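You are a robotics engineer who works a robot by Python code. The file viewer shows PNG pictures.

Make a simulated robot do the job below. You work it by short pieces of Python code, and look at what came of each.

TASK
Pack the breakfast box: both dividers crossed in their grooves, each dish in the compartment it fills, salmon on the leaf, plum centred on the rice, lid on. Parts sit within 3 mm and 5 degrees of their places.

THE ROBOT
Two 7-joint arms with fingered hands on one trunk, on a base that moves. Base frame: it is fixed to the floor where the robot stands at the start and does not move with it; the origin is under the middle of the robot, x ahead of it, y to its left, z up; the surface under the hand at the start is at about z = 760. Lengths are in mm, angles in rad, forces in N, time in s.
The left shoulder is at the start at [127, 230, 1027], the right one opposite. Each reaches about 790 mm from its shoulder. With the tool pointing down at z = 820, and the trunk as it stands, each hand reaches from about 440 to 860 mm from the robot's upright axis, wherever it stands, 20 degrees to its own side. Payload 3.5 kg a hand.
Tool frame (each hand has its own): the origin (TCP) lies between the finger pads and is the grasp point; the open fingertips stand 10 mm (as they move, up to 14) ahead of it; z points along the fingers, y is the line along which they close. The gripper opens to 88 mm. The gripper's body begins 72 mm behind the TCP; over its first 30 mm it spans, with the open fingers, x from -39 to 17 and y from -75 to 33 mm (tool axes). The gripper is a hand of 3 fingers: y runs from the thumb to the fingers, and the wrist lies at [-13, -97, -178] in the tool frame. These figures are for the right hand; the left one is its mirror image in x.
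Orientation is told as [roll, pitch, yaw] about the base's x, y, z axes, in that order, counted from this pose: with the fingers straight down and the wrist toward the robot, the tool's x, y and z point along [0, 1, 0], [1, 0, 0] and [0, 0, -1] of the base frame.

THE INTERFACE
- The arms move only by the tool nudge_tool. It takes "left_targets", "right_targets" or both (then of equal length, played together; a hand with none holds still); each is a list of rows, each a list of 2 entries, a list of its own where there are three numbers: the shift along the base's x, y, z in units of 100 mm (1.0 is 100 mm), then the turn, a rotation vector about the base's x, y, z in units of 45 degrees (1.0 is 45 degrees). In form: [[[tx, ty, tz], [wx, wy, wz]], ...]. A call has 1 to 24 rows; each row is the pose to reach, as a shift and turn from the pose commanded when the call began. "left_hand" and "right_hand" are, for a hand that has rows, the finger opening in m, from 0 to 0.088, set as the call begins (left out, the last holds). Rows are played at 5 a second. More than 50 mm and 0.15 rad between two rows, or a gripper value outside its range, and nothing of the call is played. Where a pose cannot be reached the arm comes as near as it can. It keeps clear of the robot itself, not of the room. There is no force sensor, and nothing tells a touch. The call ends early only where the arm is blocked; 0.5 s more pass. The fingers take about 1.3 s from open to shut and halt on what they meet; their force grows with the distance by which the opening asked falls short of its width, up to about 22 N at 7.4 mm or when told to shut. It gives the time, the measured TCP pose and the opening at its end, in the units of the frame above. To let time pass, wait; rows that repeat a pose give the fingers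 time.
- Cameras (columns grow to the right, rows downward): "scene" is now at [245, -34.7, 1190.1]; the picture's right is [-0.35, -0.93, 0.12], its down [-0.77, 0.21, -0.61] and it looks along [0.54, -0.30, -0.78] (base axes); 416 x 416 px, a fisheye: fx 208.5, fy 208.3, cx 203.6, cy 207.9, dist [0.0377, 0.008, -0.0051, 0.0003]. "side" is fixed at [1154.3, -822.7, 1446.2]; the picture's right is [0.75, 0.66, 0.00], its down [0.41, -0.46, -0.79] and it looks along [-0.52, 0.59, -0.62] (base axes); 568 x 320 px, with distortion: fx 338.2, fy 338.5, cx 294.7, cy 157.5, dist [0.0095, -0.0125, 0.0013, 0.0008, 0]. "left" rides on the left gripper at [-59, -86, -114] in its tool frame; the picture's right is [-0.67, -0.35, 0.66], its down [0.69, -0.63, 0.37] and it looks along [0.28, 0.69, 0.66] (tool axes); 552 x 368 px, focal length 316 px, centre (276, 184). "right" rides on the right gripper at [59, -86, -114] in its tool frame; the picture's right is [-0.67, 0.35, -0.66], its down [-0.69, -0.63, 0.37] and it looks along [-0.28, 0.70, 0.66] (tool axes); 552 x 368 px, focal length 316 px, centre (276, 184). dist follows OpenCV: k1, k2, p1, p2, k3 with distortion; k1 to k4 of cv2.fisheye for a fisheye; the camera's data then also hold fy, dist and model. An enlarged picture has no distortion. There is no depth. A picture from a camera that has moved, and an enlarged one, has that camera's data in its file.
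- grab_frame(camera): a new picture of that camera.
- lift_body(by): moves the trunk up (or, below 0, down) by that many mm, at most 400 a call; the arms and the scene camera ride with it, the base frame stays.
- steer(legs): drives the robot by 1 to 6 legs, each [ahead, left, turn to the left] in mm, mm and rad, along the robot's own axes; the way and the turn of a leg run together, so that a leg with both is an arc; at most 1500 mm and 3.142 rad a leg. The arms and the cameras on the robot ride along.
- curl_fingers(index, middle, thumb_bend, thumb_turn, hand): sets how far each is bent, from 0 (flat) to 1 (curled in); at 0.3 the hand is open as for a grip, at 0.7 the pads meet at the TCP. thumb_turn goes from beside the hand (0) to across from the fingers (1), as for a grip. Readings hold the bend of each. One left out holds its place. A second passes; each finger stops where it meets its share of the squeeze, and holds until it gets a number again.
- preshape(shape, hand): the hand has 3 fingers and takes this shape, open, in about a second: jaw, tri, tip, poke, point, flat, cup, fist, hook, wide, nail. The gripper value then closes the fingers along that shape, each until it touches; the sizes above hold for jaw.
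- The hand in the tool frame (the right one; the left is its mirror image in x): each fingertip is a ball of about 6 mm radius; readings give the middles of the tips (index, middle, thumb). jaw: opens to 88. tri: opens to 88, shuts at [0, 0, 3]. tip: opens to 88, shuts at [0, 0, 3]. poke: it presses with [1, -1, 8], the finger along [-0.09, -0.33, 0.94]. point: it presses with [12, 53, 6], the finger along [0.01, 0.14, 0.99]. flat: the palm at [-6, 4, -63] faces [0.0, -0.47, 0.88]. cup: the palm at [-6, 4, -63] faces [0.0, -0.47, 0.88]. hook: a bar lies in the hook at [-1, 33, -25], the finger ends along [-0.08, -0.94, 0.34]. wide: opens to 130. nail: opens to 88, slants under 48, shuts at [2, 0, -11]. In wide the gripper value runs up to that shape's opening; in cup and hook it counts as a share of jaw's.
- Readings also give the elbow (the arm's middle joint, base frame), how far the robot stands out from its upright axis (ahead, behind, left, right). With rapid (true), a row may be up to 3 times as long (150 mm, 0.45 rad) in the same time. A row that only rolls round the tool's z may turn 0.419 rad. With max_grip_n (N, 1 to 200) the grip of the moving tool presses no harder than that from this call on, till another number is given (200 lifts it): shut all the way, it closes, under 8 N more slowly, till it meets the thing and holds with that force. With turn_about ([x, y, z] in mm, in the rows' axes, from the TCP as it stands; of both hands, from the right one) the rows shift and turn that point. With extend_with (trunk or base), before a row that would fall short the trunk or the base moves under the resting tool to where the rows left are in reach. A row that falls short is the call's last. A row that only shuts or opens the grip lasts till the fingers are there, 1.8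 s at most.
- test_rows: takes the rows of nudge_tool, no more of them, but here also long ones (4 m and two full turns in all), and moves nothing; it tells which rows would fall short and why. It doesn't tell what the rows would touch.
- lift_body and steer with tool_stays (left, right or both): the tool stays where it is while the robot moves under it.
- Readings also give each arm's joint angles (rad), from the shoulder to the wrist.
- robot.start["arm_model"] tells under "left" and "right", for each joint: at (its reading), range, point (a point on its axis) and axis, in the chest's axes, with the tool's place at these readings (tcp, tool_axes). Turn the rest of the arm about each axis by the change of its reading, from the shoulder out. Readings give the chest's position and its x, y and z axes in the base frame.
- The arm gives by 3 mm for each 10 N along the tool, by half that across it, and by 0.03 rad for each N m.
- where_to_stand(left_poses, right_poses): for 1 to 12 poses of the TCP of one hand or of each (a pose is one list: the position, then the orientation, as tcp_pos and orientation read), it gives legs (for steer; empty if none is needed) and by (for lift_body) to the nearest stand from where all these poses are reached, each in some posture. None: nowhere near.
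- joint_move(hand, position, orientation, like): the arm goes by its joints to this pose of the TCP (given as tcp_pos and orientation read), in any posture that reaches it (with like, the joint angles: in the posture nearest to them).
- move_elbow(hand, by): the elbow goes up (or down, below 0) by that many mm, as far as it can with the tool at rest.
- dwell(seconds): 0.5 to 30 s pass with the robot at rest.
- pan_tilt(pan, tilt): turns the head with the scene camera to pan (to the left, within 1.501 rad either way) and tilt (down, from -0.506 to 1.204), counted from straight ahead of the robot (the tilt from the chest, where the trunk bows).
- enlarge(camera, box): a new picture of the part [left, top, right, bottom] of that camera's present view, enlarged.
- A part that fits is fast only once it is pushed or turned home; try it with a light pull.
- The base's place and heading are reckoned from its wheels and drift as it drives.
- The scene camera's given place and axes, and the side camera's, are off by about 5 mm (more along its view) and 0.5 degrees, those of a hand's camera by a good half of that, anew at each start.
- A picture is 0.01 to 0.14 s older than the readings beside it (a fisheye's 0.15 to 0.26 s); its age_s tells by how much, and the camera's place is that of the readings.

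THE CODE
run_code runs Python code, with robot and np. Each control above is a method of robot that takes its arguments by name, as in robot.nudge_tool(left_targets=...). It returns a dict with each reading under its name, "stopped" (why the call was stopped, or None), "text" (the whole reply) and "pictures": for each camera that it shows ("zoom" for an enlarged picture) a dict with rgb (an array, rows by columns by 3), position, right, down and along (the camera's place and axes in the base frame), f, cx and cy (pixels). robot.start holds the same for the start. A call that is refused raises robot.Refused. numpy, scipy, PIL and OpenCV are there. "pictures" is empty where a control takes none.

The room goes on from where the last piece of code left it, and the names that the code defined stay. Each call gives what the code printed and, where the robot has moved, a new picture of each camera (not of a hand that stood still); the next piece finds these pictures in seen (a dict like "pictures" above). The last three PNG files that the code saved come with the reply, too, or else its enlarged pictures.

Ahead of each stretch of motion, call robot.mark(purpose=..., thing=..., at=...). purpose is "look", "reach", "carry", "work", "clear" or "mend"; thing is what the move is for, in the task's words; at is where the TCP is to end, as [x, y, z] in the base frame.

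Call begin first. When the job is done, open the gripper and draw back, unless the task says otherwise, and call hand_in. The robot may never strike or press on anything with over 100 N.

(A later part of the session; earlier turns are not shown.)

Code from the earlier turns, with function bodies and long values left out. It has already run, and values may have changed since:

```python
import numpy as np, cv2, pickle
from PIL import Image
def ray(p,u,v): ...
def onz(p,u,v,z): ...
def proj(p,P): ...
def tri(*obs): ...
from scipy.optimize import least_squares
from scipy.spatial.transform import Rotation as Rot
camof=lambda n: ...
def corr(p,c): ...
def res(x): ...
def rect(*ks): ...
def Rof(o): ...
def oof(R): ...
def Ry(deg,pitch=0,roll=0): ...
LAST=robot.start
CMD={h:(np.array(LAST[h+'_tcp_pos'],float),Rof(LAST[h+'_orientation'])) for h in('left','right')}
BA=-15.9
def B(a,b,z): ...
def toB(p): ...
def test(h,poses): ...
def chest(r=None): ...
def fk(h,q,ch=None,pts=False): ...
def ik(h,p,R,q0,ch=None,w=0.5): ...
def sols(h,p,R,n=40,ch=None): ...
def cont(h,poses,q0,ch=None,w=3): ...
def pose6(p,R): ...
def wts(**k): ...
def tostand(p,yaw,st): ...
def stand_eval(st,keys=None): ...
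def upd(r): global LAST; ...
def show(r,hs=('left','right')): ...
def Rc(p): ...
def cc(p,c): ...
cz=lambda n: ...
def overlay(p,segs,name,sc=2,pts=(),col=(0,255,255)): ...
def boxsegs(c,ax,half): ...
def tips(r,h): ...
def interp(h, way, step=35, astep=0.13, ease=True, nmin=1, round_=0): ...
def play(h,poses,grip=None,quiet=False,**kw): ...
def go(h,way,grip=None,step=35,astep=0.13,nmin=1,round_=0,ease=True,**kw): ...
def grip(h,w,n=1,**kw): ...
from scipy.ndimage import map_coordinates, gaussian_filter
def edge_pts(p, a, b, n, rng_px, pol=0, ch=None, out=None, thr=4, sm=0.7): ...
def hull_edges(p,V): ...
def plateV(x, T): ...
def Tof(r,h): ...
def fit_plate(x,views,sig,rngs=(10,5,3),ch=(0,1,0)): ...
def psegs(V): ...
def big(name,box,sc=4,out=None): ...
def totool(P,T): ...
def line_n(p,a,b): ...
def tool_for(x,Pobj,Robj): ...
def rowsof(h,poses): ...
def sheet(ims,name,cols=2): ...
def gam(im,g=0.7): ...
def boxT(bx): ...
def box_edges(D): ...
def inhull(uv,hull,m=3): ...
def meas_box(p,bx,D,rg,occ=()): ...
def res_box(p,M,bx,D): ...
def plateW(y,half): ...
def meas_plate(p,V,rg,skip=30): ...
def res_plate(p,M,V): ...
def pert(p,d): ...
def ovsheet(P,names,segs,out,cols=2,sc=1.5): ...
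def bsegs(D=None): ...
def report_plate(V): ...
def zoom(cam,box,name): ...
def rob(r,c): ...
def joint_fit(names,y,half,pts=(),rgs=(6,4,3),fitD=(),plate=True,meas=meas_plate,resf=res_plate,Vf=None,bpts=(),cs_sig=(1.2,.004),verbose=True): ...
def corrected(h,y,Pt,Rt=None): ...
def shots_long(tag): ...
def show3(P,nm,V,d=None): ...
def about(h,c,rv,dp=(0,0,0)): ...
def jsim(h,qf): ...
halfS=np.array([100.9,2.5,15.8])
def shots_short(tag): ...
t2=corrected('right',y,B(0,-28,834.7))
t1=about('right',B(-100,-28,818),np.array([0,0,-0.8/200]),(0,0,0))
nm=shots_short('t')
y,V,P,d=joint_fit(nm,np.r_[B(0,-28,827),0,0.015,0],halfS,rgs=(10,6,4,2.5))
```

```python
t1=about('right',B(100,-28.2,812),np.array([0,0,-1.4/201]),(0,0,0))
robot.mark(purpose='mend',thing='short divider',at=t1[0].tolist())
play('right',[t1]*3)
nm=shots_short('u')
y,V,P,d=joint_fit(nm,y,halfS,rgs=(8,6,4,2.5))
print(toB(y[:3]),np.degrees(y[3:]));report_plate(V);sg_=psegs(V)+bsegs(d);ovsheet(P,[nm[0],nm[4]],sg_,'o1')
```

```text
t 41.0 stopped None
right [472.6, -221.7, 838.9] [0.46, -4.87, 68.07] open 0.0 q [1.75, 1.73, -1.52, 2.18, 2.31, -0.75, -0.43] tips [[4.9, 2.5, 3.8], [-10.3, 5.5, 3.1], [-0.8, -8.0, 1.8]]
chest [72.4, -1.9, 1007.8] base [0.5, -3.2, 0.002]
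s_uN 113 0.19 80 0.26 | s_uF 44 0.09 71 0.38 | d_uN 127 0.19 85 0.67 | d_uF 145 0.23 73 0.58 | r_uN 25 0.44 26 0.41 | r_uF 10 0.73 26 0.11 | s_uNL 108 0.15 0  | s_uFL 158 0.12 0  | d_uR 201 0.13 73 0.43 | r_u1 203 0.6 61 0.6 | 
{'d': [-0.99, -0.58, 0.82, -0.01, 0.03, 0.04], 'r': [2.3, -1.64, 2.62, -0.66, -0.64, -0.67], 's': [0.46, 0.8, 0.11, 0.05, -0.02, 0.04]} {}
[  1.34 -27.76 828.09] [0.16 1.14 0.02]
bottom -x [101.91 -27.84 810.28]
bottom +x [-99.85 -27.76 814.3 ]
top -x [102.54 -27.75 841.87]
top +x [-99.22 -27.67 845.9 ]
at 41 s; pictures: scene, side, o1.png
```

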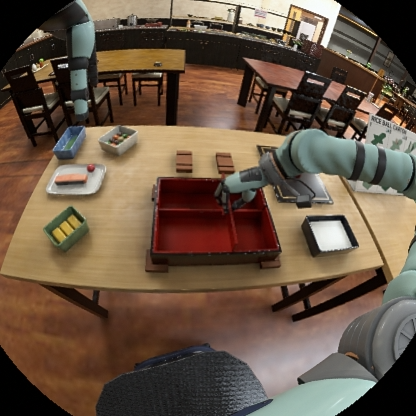

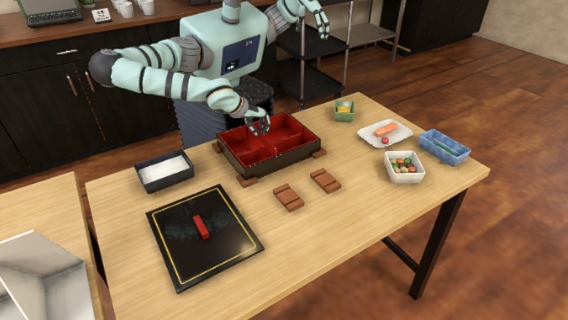

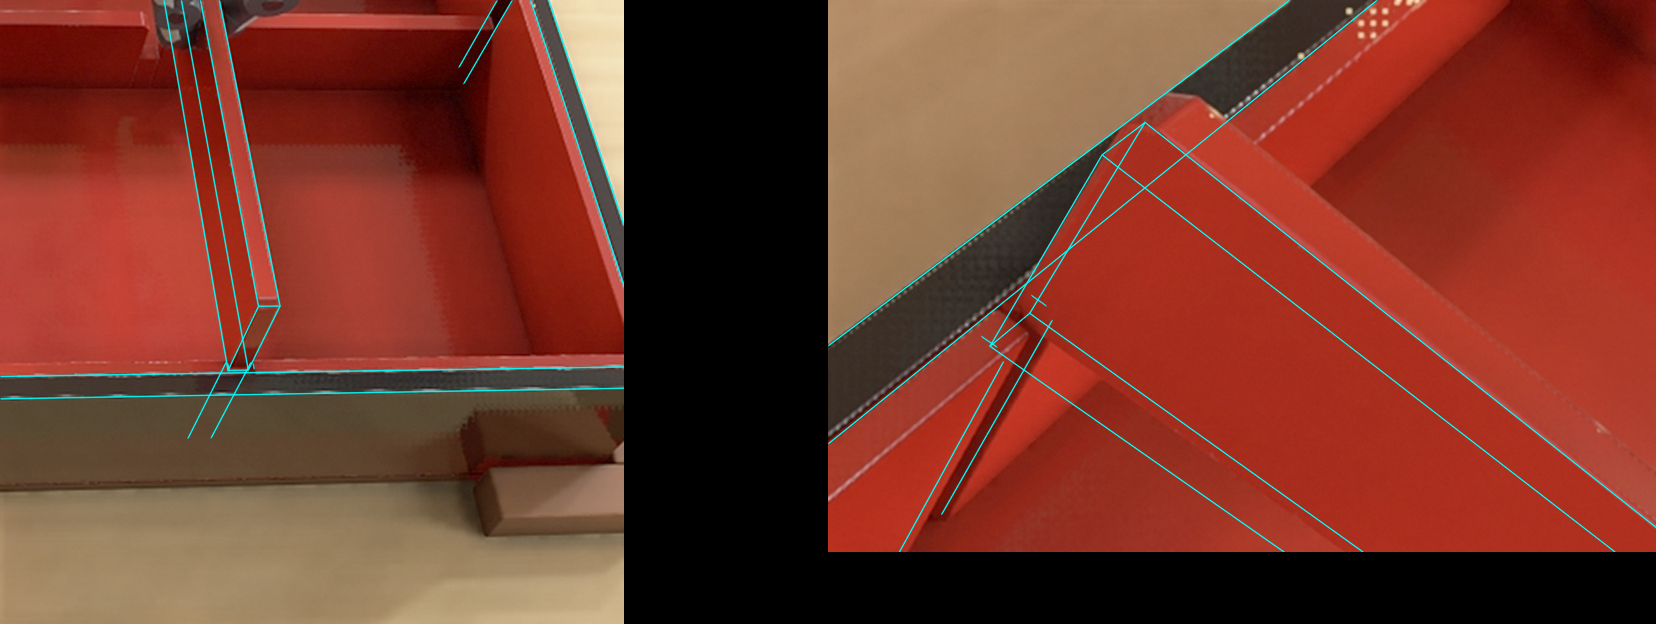

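```python
y,V,P,d=joint_fit(nm,np.r_[B(0.3,-27.9,828.3),0.005,np.radians(2.0),0],halfS,rgs=(8,6,4,2.5))
print(toB(y[:3]),np.degrees(y[3:]));report_plate(V)
ends=[toB((V[i]+V[j])/2) for i,j in((1,3),(5,7))]
if all(abs(e[1]+28)<0.6 for e in ends):
    t1=corrected('right',y,B(0,-28,821)); t2=corrected('right',y,B(0,-28,800))
    robot.mark(purpose='carry',thing='short divider',at=(t2[0]+[0,0,-18]).tolist())
    play('right',interp('right',[t1],step=3,ease=False,nmin=3)+[(t1[0]+(t2[0]-t1[0])*t,t2[1]) for t in(0.2,0.45,0.7,0.9,1,1)])
    nm=shots_short('v')
    y,V,P,d=joint_fit(nm,np.r_[B(0,-28,800.5),0,0,0],halfS,rgs=(10,6,4,2.5))
    print(toB(y[:3]),np.degrees(y[3:]));report_plate(V)
show3(P,nm,V)
```

```text
s_uN 114 0.19 80 0.34 | s_uF 46 0.1 74 0.48 | d_uN 128 0.15 87 0.46 | d_uF 146 0.19 71 0.41 | r_uN 25 0.41 46 0.36 | r_uF 35 0.63 75 0.45 | s_uNL 108 0.13 0  | s_uFL 158 0.12 0  | d_uR 200 0.1 66 0.28 | r_u1 211 0.33 141 0.26 | 
{'d': [-1.1, -0.64, 0.71, -0.01, 0.03, 0.06], 'r': [-0.25, 2.14, 1.43, -0.1, -0.25, -0.19], 's': [0.59, 0.64, -0.01, 0.04, -0.03, 0.04]} {}
[  0.56 -27.68 828.75] [0.68 1.53 0.12]
bottom -x [101.   -28.09 810.26]
bottom +x [-100.73  -27.64  815.65]
top -x [101.84 -27.71 841.85]
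top +x [-99.88 -27.26 847.24]
t 43.0 stopped None
right [470.7, -221.8, 809.9] [-0.74, -5.56, 68.35] open 0.0 q [1.67, 1.71, -1.54, 2.19, 2.22, -0.64, -0.48] tips [[5.8, 2.7, 4.0], [-10.3, 5.5, 3.1], [0.2, -8.0, 2.3]]
chest [72.5, -1.6, 1007.8] base [0.5, -3.2, 0.002]
s_vN 108 0.16 64 0.3 | s_vF 77 0.08 57 0.37 | d_vN 104 0.22 43 0.36 | d_vF 148 0.17 77 0.43 | r_vN 19 0.48 43 0.91 | r_vF 33 0.23 63 0.55 | s_vNL 105 0.15 0  | s_vFL 158 0.12 0  | d_vR 184 0.11 71 0.29 | r_v1 212 0.41 137 0.4 | 
{'d': [-0.69, -0.65, 0.69, -0.01, 0.01, 0.05], 'r': [1.22, 0.67, -0.04, -0.02, -0.27, 0.02], 's': [0.41, 0.84, 0.07, 0.05, -0.01, 0.03]} {}
[ -0.37 -28.57 800.61] [ 0.15 -0.22 -0.01]
bottom -x [100.59 -28.59 785.2 ]
bottom +x [-101.21  -28.63  784.42]
top -x [100.47 -28.51 816.8 ]
top +x [-101.33  -28.55  816.02]
at 43 s; pictures: scene, right, side, o1.png, o2.png, o3.png
```

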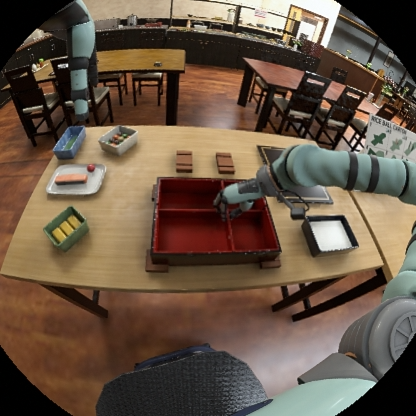

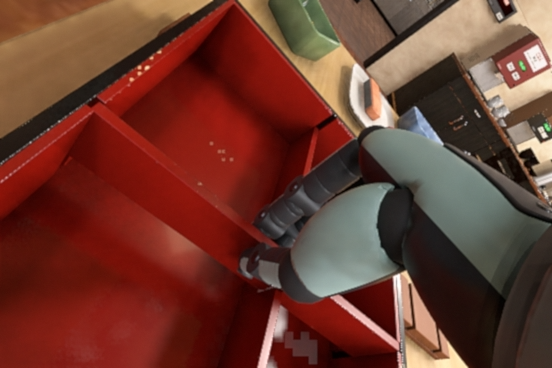

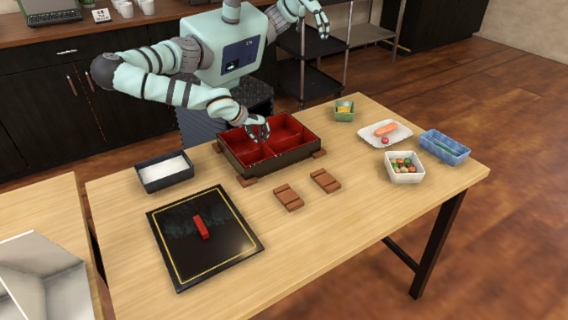

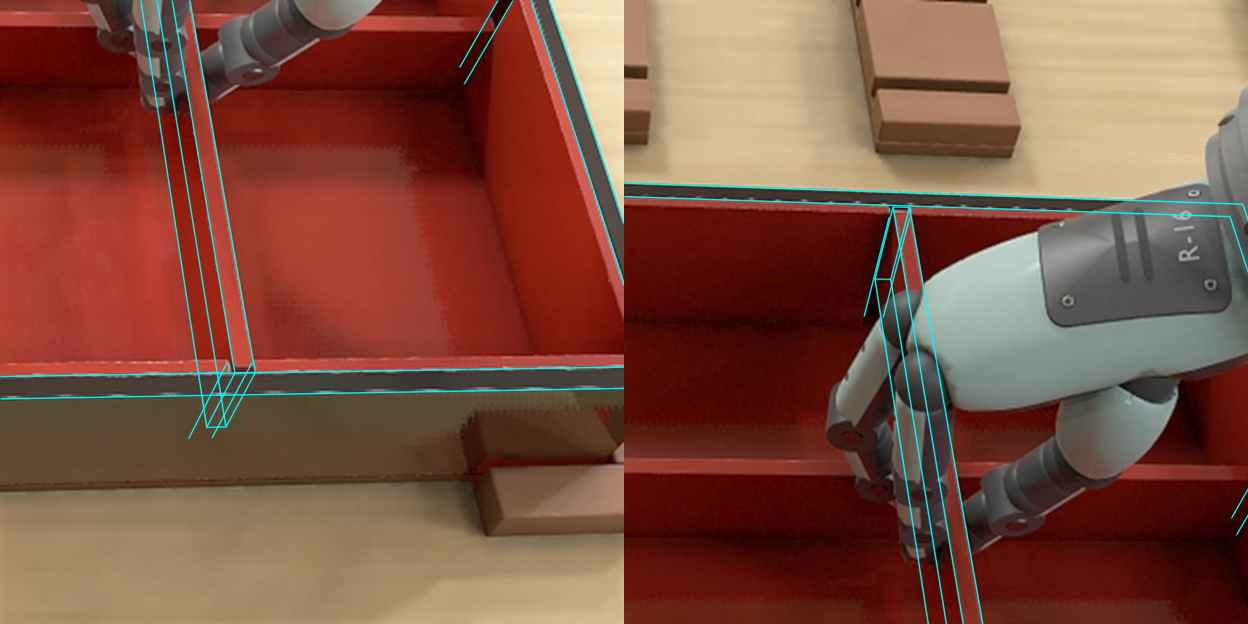

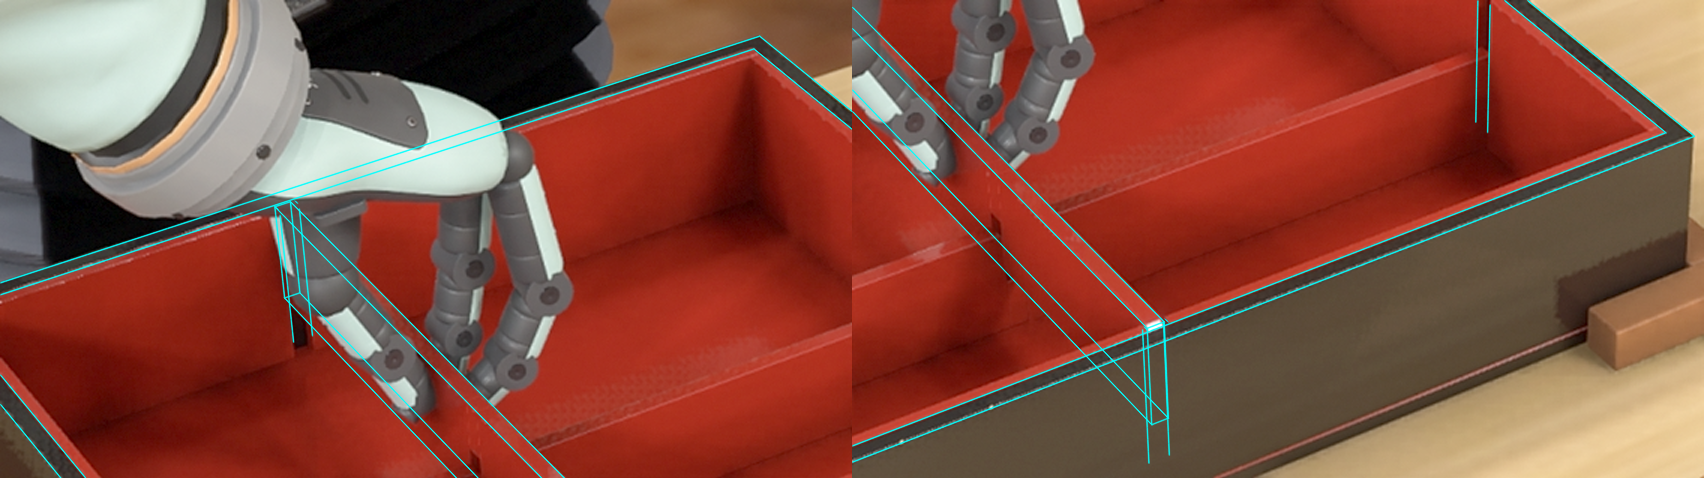

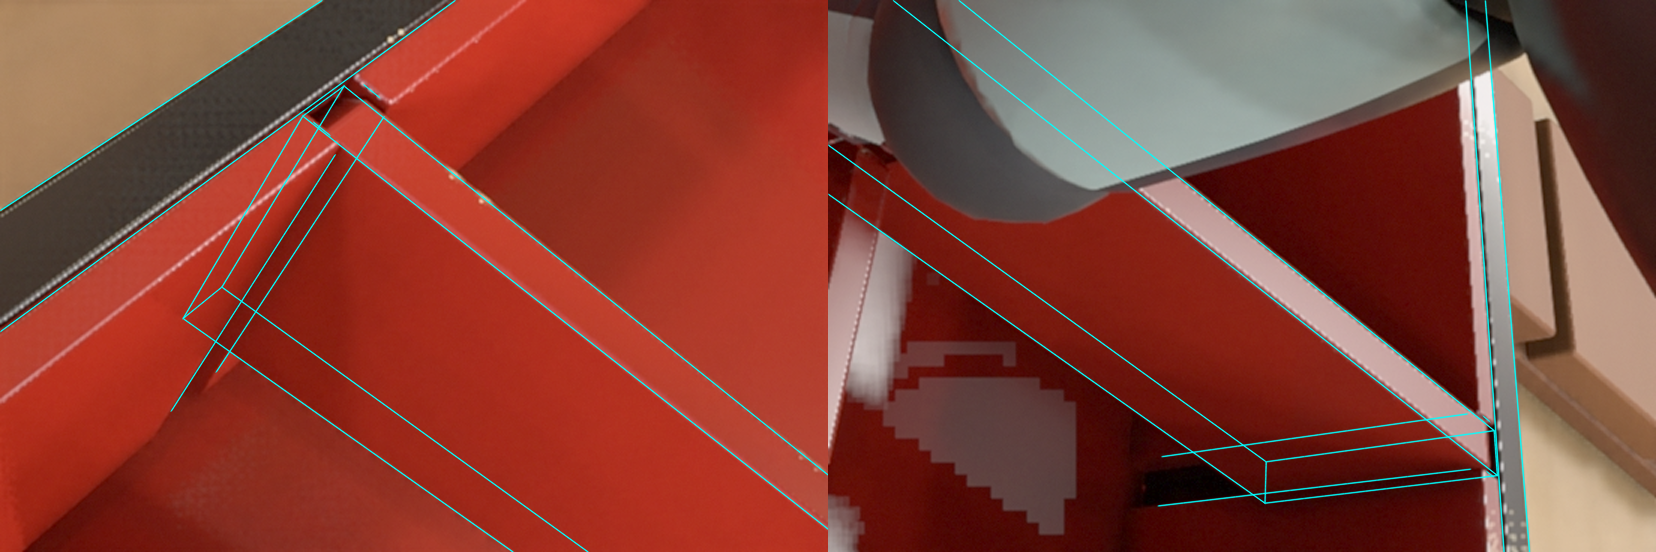

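```python
t2=corrected('right',y,B(0,-28.1,781.3));p,R=CMD['right']
robot.mark(purpose='work',thing='short divider',at=t2[0].tolist())
play('right',[(p+(t2[0]-p)*t,t2[1]) for t in(0.15,0.35,0.55,0.75,0.9,1,1)])
nm=shots_short('w')
y,V,P,d=joint_fit(nm,np.r_[B(0,-28,782.2),0,0,0],halfS,rgs=(8,6,4,2.5))
print(toB(y[:3]),np.degrees(y[3:]));report_plate(V);show3(P,nm,V)
```

```text
t 44.4 stopped None
right [471.6, -219.6, 790.5] [-0.8, -5.44, 68.3] open 0.0 q [1.67, 1.68, -1.61, 2.18, 2.18, -0.58, -0.52] tips [[4.8, 2.0, 3.0], [-10.3, 5.5, 3.1], [0.2, -8.0, 2.3]]
chest [72.8, -1.1, 1009.9] base [0.5, -3.2, 0.002]
s_wN 115 0.22 52 0.32 | s_wF 94 0.08 49 0.42 | d_wN 103 0.24 47 0.62 | d_wF 143 0.18 65 0.21 | r_wN 16 0.38 40 0.19 | r_wF 12 0.55 27 0.48 | s_wNL 106 0.16 0  | s_wFL 157 0.11 0  | d_wR 188 0.12 91 0.34 | r_w1 171 0.47 115 0.33 | 
{'d': [-0.73, -0.79, 0.55, -0.02, 0.01, 0.06], 'r': [0.47, 1.65, 0.4, -0.07, -0.08, 0.03], 's': [0.51, 0.86, -0.04, 0.05, -0.02, 0.04]} {}
[  2.44 -26.88 781.73] [-3.26  0.26  0.02]
bottom -x [103.26 -26.01 765.49]
bottom +x [-98.54 -25.95 766.42]
top -x [103.41 -27.8  797.04]
top +x [-98.39 -27.74 797.97]
at 44 s; pictures: scene, right, side, o1.png, o2.png, o3.png
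```

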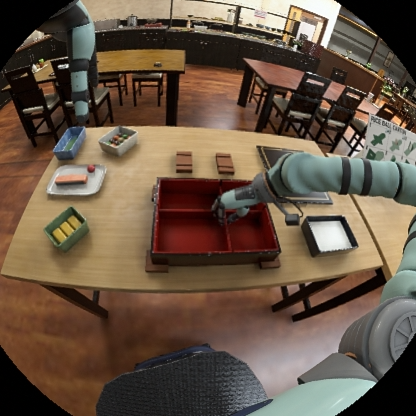

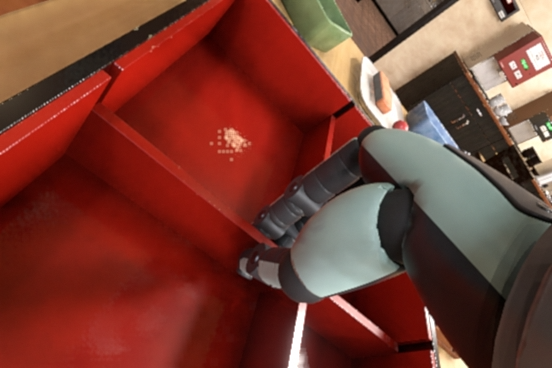

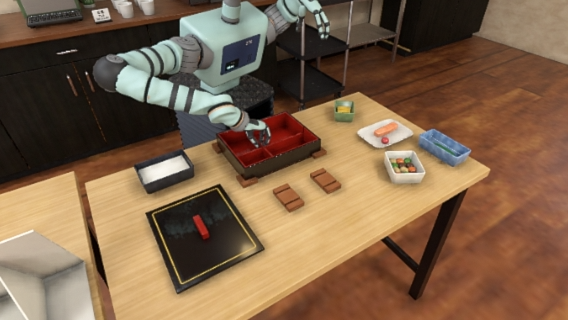

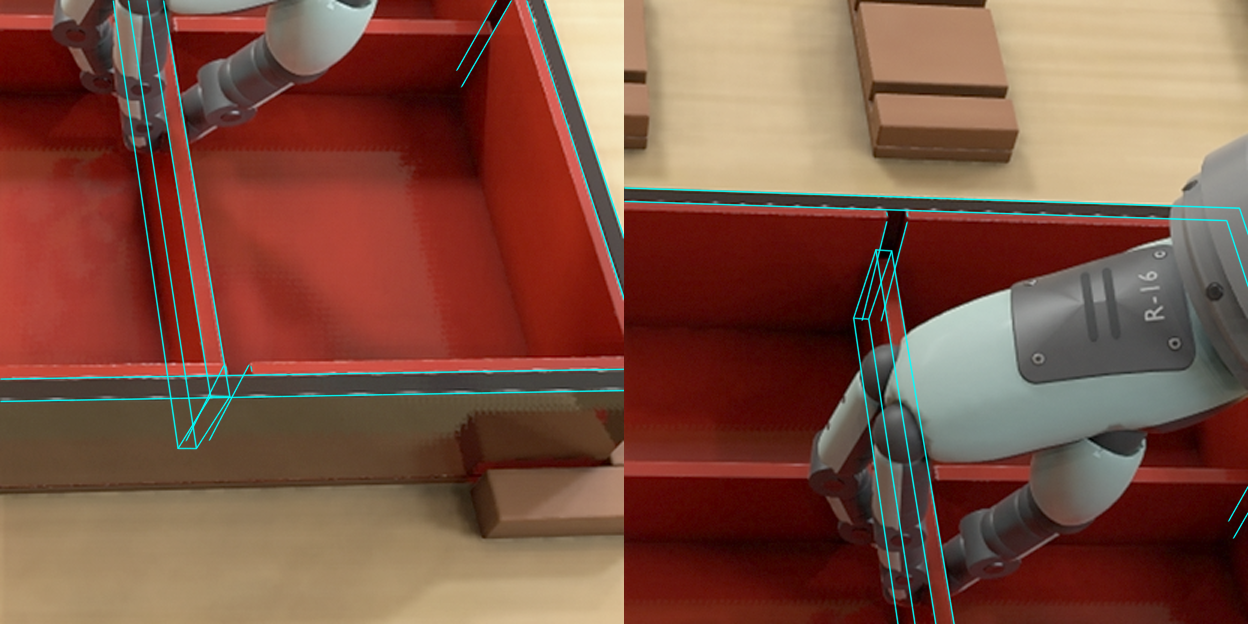

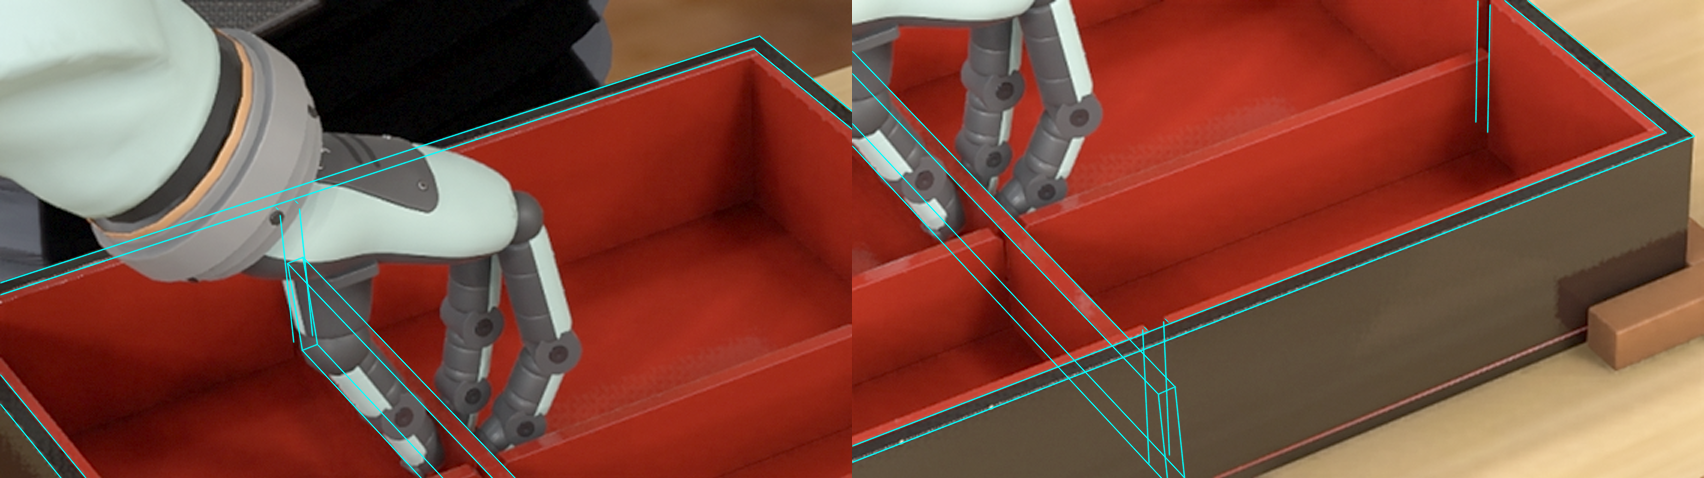

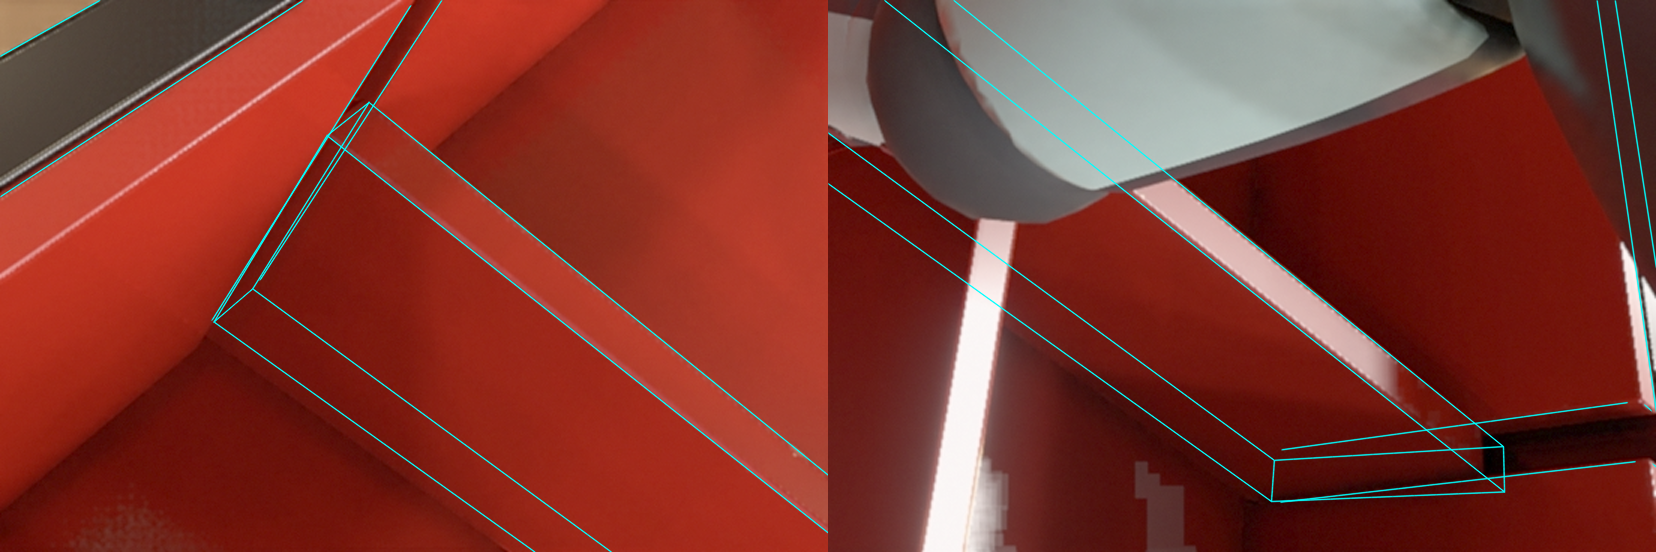

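```python
def dishT(x): return np.array(x[:3]),Rot.from_rotvec(x[3:6]).as_matrix()
# dish: x = rim centre(3), rotvec(3), a,b (outer half sizes on its x,y), wall t, taper at the foot, height
def dish_edges(x):
    o,R=dishT(x);a,b,t,tp,h=x[6:11];E=[]
    for tag,aa,bb,z in(('out',a,b,0),('in',a-t,b-t,0),('foot',a-tp,b-tp,-h)):
        r=7
        for n,p0,p1 in(((1,0,0),(aa,-bb+r),(aa,bb-r)),((-1,0,0),(-aa,-bb+r),(-aa,bb-r)),((0,1,0),(-aa+r,bb),(aa-r,bb)),((0,-1,0),(-aa+r,-bb),(aa-r,-bb))):
            E.append((o+R@np.r_[p0,z],o+R@np.r_[p1,z],tag,R@np.array(n,float)))
    return E
def dsegs(x): return [(e[0],e[1]) for e in dish_edges(x)]
def meas_dish(p,x,rg,use=('out','in','foot')):
    M=[]
    for k,(a,b,tag,n) in enumerate(dish_edges(x)):
        if tag not in use: continue
        v=p['position']-(a+b)/2;v/=np.linalg.norm(v)
        if tag=='foot' and v@n-v[2]*x[9]/x[10]<0.1: continue
        px=np.linalg.norm(proj(p,(a+b)/2)-proj(p,(a+b)/2+n*x[8]))
        r_=rg if tag=='foot' else max(1.5,min(rg,px*0.6 if rg<5 else rg))
        for t,uv,nn,m in edge_pts(p,a,b,int(np.linalg.norm(a-b)/4),r_,thr=6): M.append((k,t,uv,nn))
    return M
def res_dish(p,M,x):
    if not M: return np.zeros(0)
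    E=dish_edges(x);P=np.array([E[k][0]+(E[k][1]-E[k][0])*t for k,t,_,_ in M])
    return ((proj(p,P)-np.array([m[2] for m in M]))*np.array([m[3] for m in M])).sum(1)
def fit_dish(x,Pd,sg,rgs=(6,4,3),use=('out','in','foot'),camsig=(0.7,.002),pts=()):
    names=list(Pd);x0=np.r_[x,np.zeros(6*len(names))];z=x0.copy();sg=np.r_[sg,np.tile([camsig[0]]*3+[camsig[1]]*3,len(names))]
    for n in names: Pd[n]['_f0.7']=gaussian_filter(Pd[n]['rgb'].astype(float),(.7,.7,0))
    un=lambda z:{n:cc(Pd[n],z[11+6*i:17+6*i]) for i,n in enumerate(names)}
    for rg in ([None] if pts else [])+list(rgs):
        P=un(z);M={n:(meas_dish(P[n],z[:11],rg,use) if rg else []) for n in names}
        def f(z):
            P=un(z);r=[rob(res_dish(P[n],M[n],z[:11]),1)*.4 for n in names]
            o,R=dishT(z)
            for n,u,v,s in pts: r.append(rob(proj(P[n],o+R@[s[0]*(z[6]-1.5),s[1]*(z[7]-1.5),0])-[u,v],3)*.5)
            return np.r_[np.concatenate(r),(z-x0)/sg]
        z=least_squares(f,z,x_scale=sg,max_nfev=20).x
    P=un(z)
    print(' | '.join('%s %d %.2f'%(n,len(M[n]),np.median(np.abs(res_dish(P[n],M[n],z[:11]))) if M[n] else 0) for n in names))
    e=Rot.from_rotvec(z[3:6]).as_euler('xyz',degrees=True)
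    print('centre',z[:3],'box',toB(z[:3]),'rpy',e,'dims',z[6:11]); return z[:11],P
SGD=np.array([4,4,1,.002,.002,.05,2,2,.5,2,1])
xr=np.r_[348.5,-498.5,801.6,0,0,np.radians(-15),54.5,74.5,3,3,41.5]
xr,P=fit_dish(xr,{n:cz(n) for n in('s_rice','d_rice','r_lid')},SGD)
ovsheet(P,['s_rice','d_rice'],dsegs(xr),'o1',sc=2)
print(tri((P['s_rice'],238,131),(P['d_rice'],127,158))) 
print(tri((P['s_rice'],238,131),(P['d_rice'],165,240))) 
for z in(785,788,791): print(z,[(onz(P['d_rice'],*uv,z)-xr[:3])@dishT(xr)[1] for uv in((127,158),(379,71))],[(onz(P['s_rice'],*uv,z)-xr[:3])@dishT(xr)[1] for uv in((238,131),(150,131))])
```

```text
s_rice 210 0.50 | d_rice 152 0.13 | r_lid 41 0.31
centre [ 347.34 -500.05  801.77] box [ -53.2  -327.04  801.77] rpy [ -0.01   0.02 -14.81] dims [54.54 75.15  2.42  3.27 41.29]
(array([ 356.26, -559.06,  815.42]), [20.3, 20.3])
(array([ 371.42, -572.86,  788.88]), [4.2, 4.2])
785 [array([-42.8 , -66.48, -16.8 ]), array([-41.98,  66.9 , -16.77])] [array([ 44.87, -63.23, -16.77]), array([ 45.78,   1.48, -16.75])]
788 [array([-38.67, -66.67, -13.8 ]), array([-37.85,  66.11, -13.77])] [array([ 42.94, -59.64, -13.77]), array([ 43.84,   4.59, -13.75])]
791 [array([-34.54, -66.85, -10.8 ]), array([-33.72,  65.31, -10.77])] [array([ 41.01, -56.06, -10.77]), array([ 41.9 ,   7.7 , -10.75])]
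at 44 s; pictures: none, as the robot has not moved
```

View /workdir/runs/start0/o1.png

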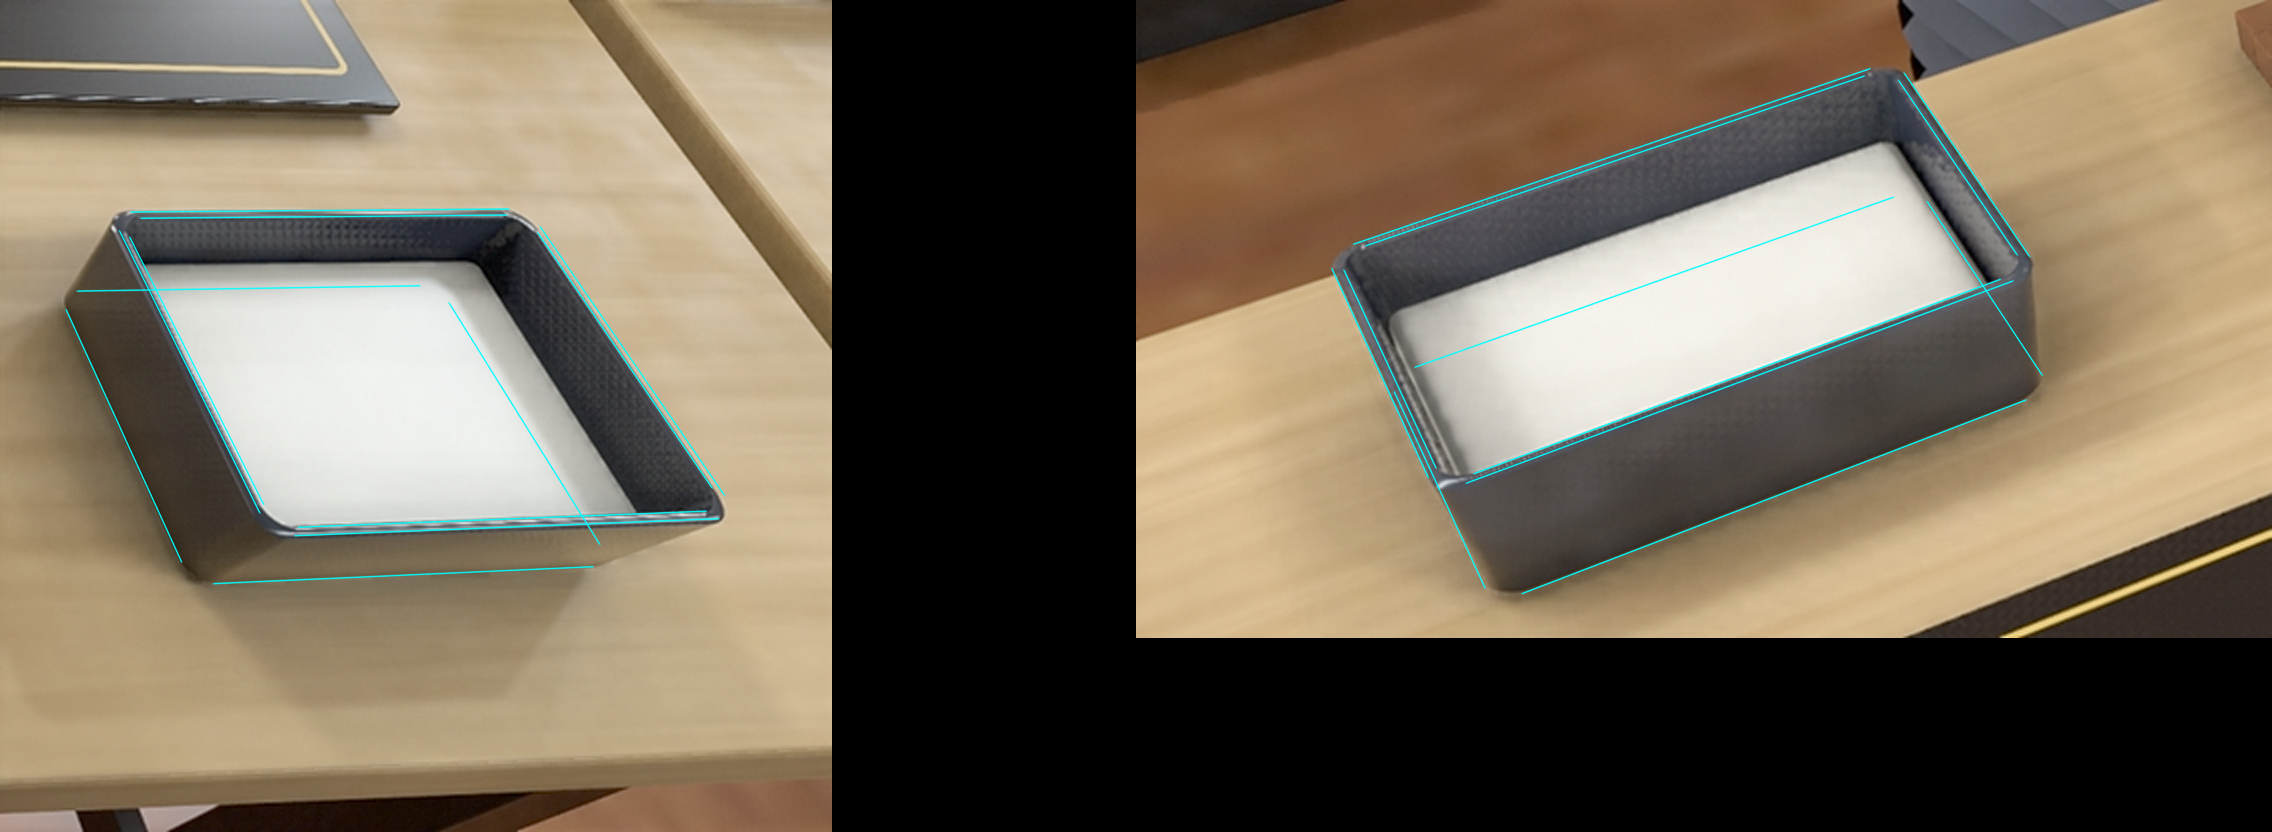

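```python
p,R=CMD['right']
yr=np.degrees(Rot.from_rotvec(xr[3:6]).as_euler('xyz')[2])+90
hr=np.r_[xr[:2],845.]
up=(p+[0,0,70],R)
rows=interp('right',[up,(p*0.7+hr*0.3+[0,0,68],Ry(72)),(hr,Ry(yr))],step=35,round_=30)
r=robot.test_rows(right_targets=rowsof('right',rows+[(hr+[0,0,-60],Ry(yr)),(hr+[0,0,40],Ry(yr)),(B(-41.3,51.3,880),Ry(BA+90)),(B(-41.3,51.3,790),Ry(BA+90))]));print(r['text'],len(rows))
if 'fall short' not in r['text']:
    robot.mark(purpose='clear',thing='short divider',at=up[0].tolist())
    play('right',[(p,R)]+interp('right',[(p+[0,0,55],R)],step=22,ease=False),0.03)
    robot.mark(purpose='reach',thing='rice dish',at=(hr+[0,0,-60]).tolist())
    go('right',[(p*0.75+hr*0.25+[0,0,62],Ry(71)),(hr,Ry(yr))],0.088,step=38,round_=30)
    r=robot.preshape(shape='wide',hand='right');upd(r);show(r,('right',));print(r['right_bend'])
    zoom('side',[125,110,205,200],'d_a');zoom('scene',[285,185,375,275],'s_a');zoom('right',[0,0,552,368],'r_a')
    sg_=dsegs(xr)
    for i,n in enumerate(('d_a','s_a','r_a')): overlay(cz(n),sg_,'o%d'%(i+1),pts=tips(LAST,'right'))
```

```text
every row is in reach
right fingertips at the last pose, as now bent (base frame): [[458.0, -136.0, 787.0], [473.0, -137.0, 787.0], [460.0, -147.0, 788.0]] 12
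t 46.8 stopped None
right [472.1, -220.1, 845.0] [-0.8, -5.44, 68.3] open 30.8 q [1.76, 1.74, -1.52, 2.2, 2.31, -0.74, -0.44] tips [[5.1, 21.6, 3.8], [-10.1, 21.1, 3.5], [0.0, -21.7, 1.5]]
chest [72.8, -1.0, 1009.9] base [0.5, -3.2, 0.002]
t 49.9 stopped None
right [347.1, -499.0, 844.4] [0.06, 0.06, 74.94] open 86.1 q [2.16, 2.33, -2.03, 1.78, 2.85, -1.67, -1.07] tips [[5.0, 49.0, 2.2], [-8.3, 50.0, 2.7], [-0.8, -50.9, 1.1]]
chest [70.4, -1.8, 1010.9] base [0.5, -3.2, 0.002]
t 50.8 stopped None
right [347.3, -499.0, 844.3] [0.06, 0.06, 74.94] open 128.1 q [2.16, 2.33, -2.03, 1.78, 2.85, -1.67, -1.07] tips [[5.4, 69.2, -10.8], [-8.9, 69.1, -9.0], [-2.8, -69.8, -12.2]]
chest [70.5, -1.8, 1010.9] base [0.5, -3.2, 0.002]
[0.14, 0.17, 0.0, 1.0]
at 51 s; pictures: scene, right, side, o1.png, o2.png, o3.png
```

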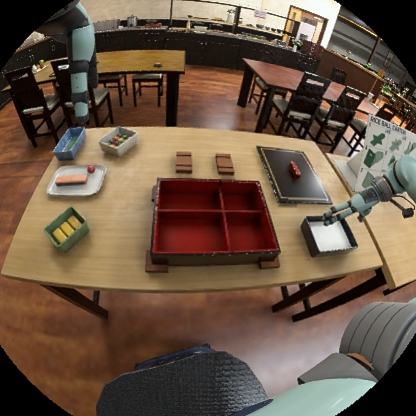

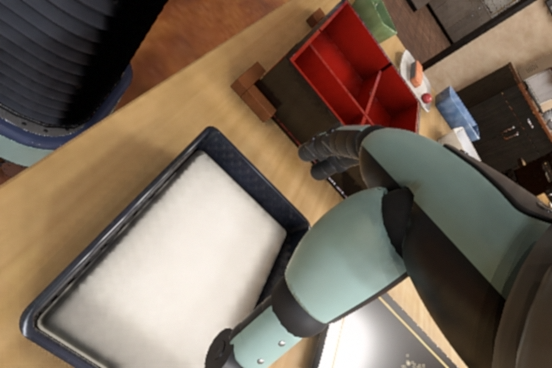

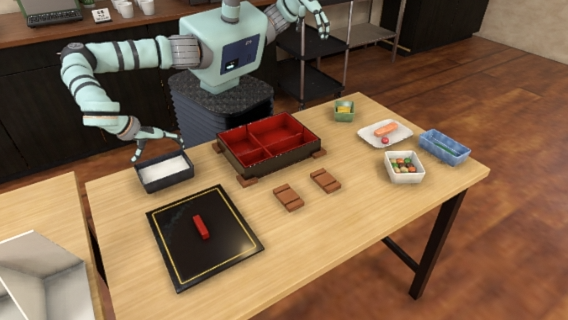

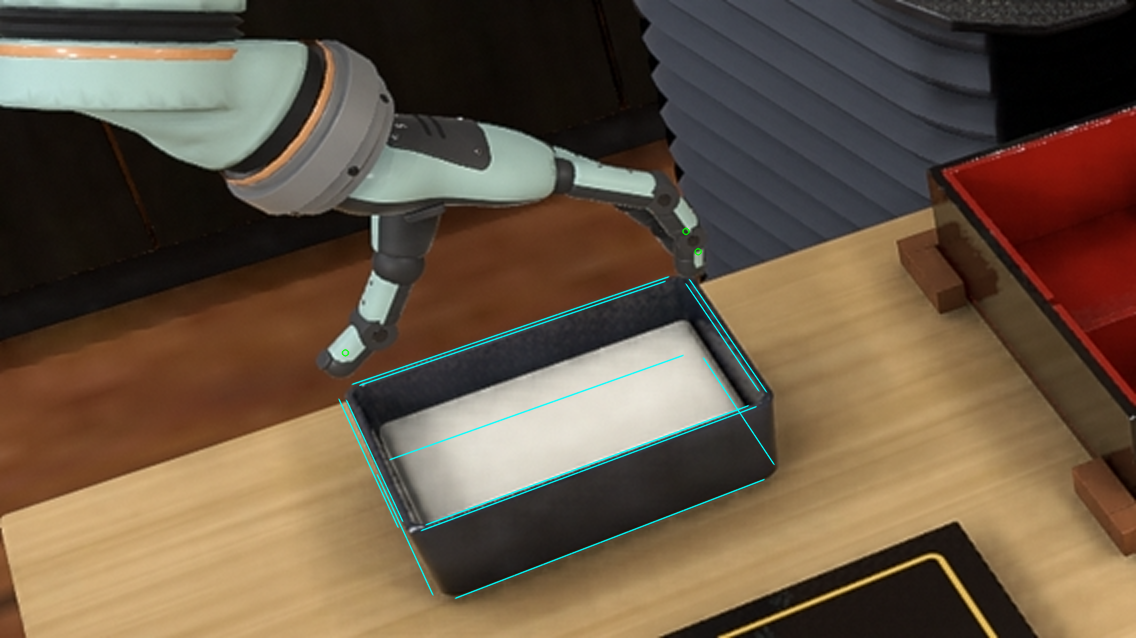

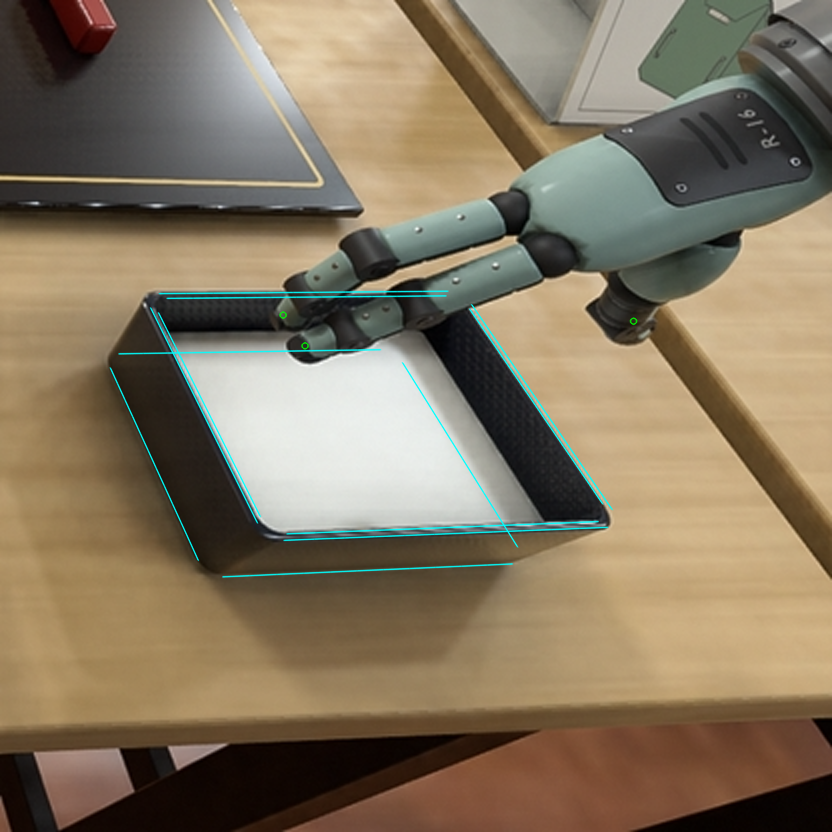

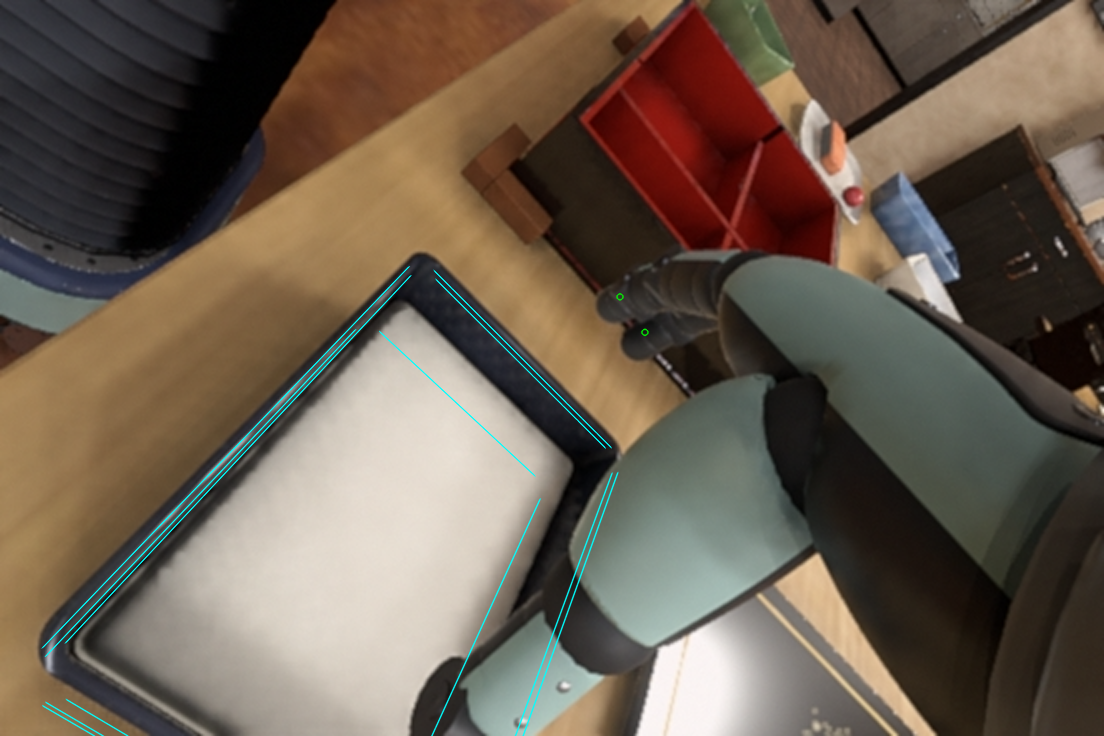

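```python
tp=tips(LAST,'right')
def zoom_at(cam,Pt,half,name):
    g_=robot.grab_frame(camera=cam)['pictures'][cam];u,v=proj(cc(g_,cam),Pt);H,W=g_['rgb'].shape[:2];hx=half;hy=half*H/W
    u=min(max(u,hx),W-hx);v=min(max(v,hy),H-hy)
    return zoom(cam,[int(u-hx),int(v-hy),int(u+hx),int(v+hy)],name)
def circ(p,Pt,r): 
    d=Pt-p['position'];d/=np.linalg.norm(d);a=np.cross(d,[0.3,0.2,1]);a/=np.linalg.norm(a);b=np.cross(d,a)
    th=np.linspace(0,2*np.pi,17);Q=[Pt+r*(np.cos(t)*a+np.sin(t)*b) for t in th];return list(zip(Q[:-1],Q[1:]))
zoom_at('side',tp[2],14,'d_t');zoom_at('side',tp[1],14,'d_f');zoom_at('scene',tp[0],12,'s_f');zoom_at('right',tp[0],46,'r_f')
ims=[]
for n in('d_t','d_f','s_f','r_f'):
    p=cz(n);p['rgb']=gam(p['rgb'],.6);overlay(p,sum([circ(p,t,6) for t in tp],[]),'tmp',sc=1);ims.append(np.array(Image.open('tmp.png')))
sheet(ims,'o1')
```

```text
at 51 s; pictures: tmp.png, o1.png
```

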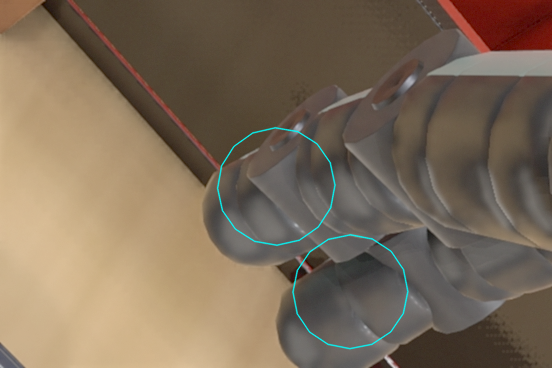

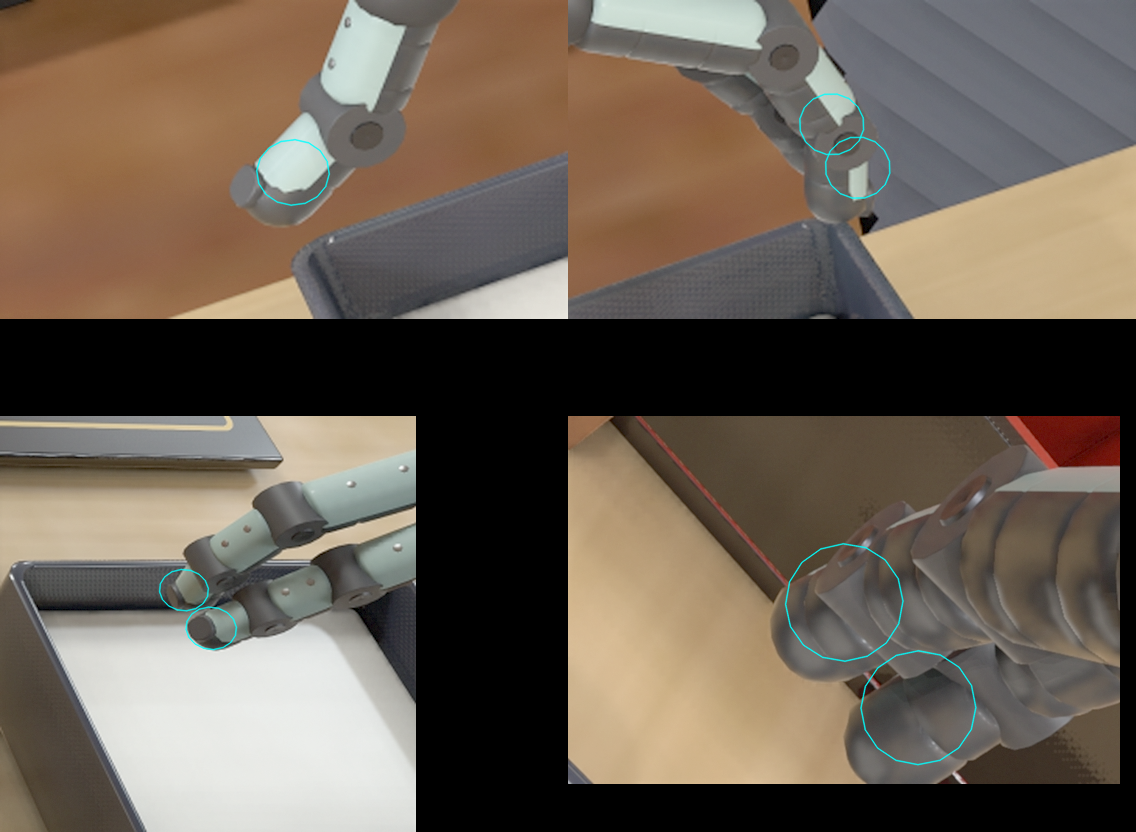

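```python
gr=np.array([343.8,-494.9,792.0])
r=robot.test_rows(right_targets=rowsof('right',[(gr,Ry(yr))]));print(r['text'])
rows=interp('right',[(gr+[0,0,22],Ry(yr)),(gr,Ry(yr))],step=12)
play('right',rows+[rows[-1]],0.110)
tp=tips(LAST,'right');print(tp)
zoom('side',[125,130,205,200],'d_a');zoom('scene',[290,195,365,270],'s_a');zoom('right',[0,0,552,368],'r_a')
sg_=dsegs(xr)
for i,n in enumerate(('d_a','s_a','r_a')): overlay(cz(n),sg_,'o%d'%(i+1),pts=tp+[1.5,-3.5,-3.2])
```

```text
every row is in reach
right fingertips at the last pose, as now bent (base frame): [[357.0, -427.0, 803.0], [370.0, -430.0, 801.0], [328.0, -563.0, 804.0]]
t 52.7 stopped None
right [343.7, -494.2, 791.2] [0.06, 0.06, 74.94] open 107.8 q [2.17, 2.3, -2.21, 1.79, 2.77, -1.47, -1.25] tips [[5.0, 59.8, -4.6], [-9.1, 60.9, -3.2], [0.0, -60.8, -4.0]]
chest [70.5, -1.8, 1010.9] base [0.5, -3.2, 0.002]
[[ 354.41 -435.15  795.75]
 [ 368.31 -437.75  794.33]
 [ 327.91 -552.91  795.26]]
at 53 s; pictures: scene, right, side, o1.png, o2.png, o3.png
```

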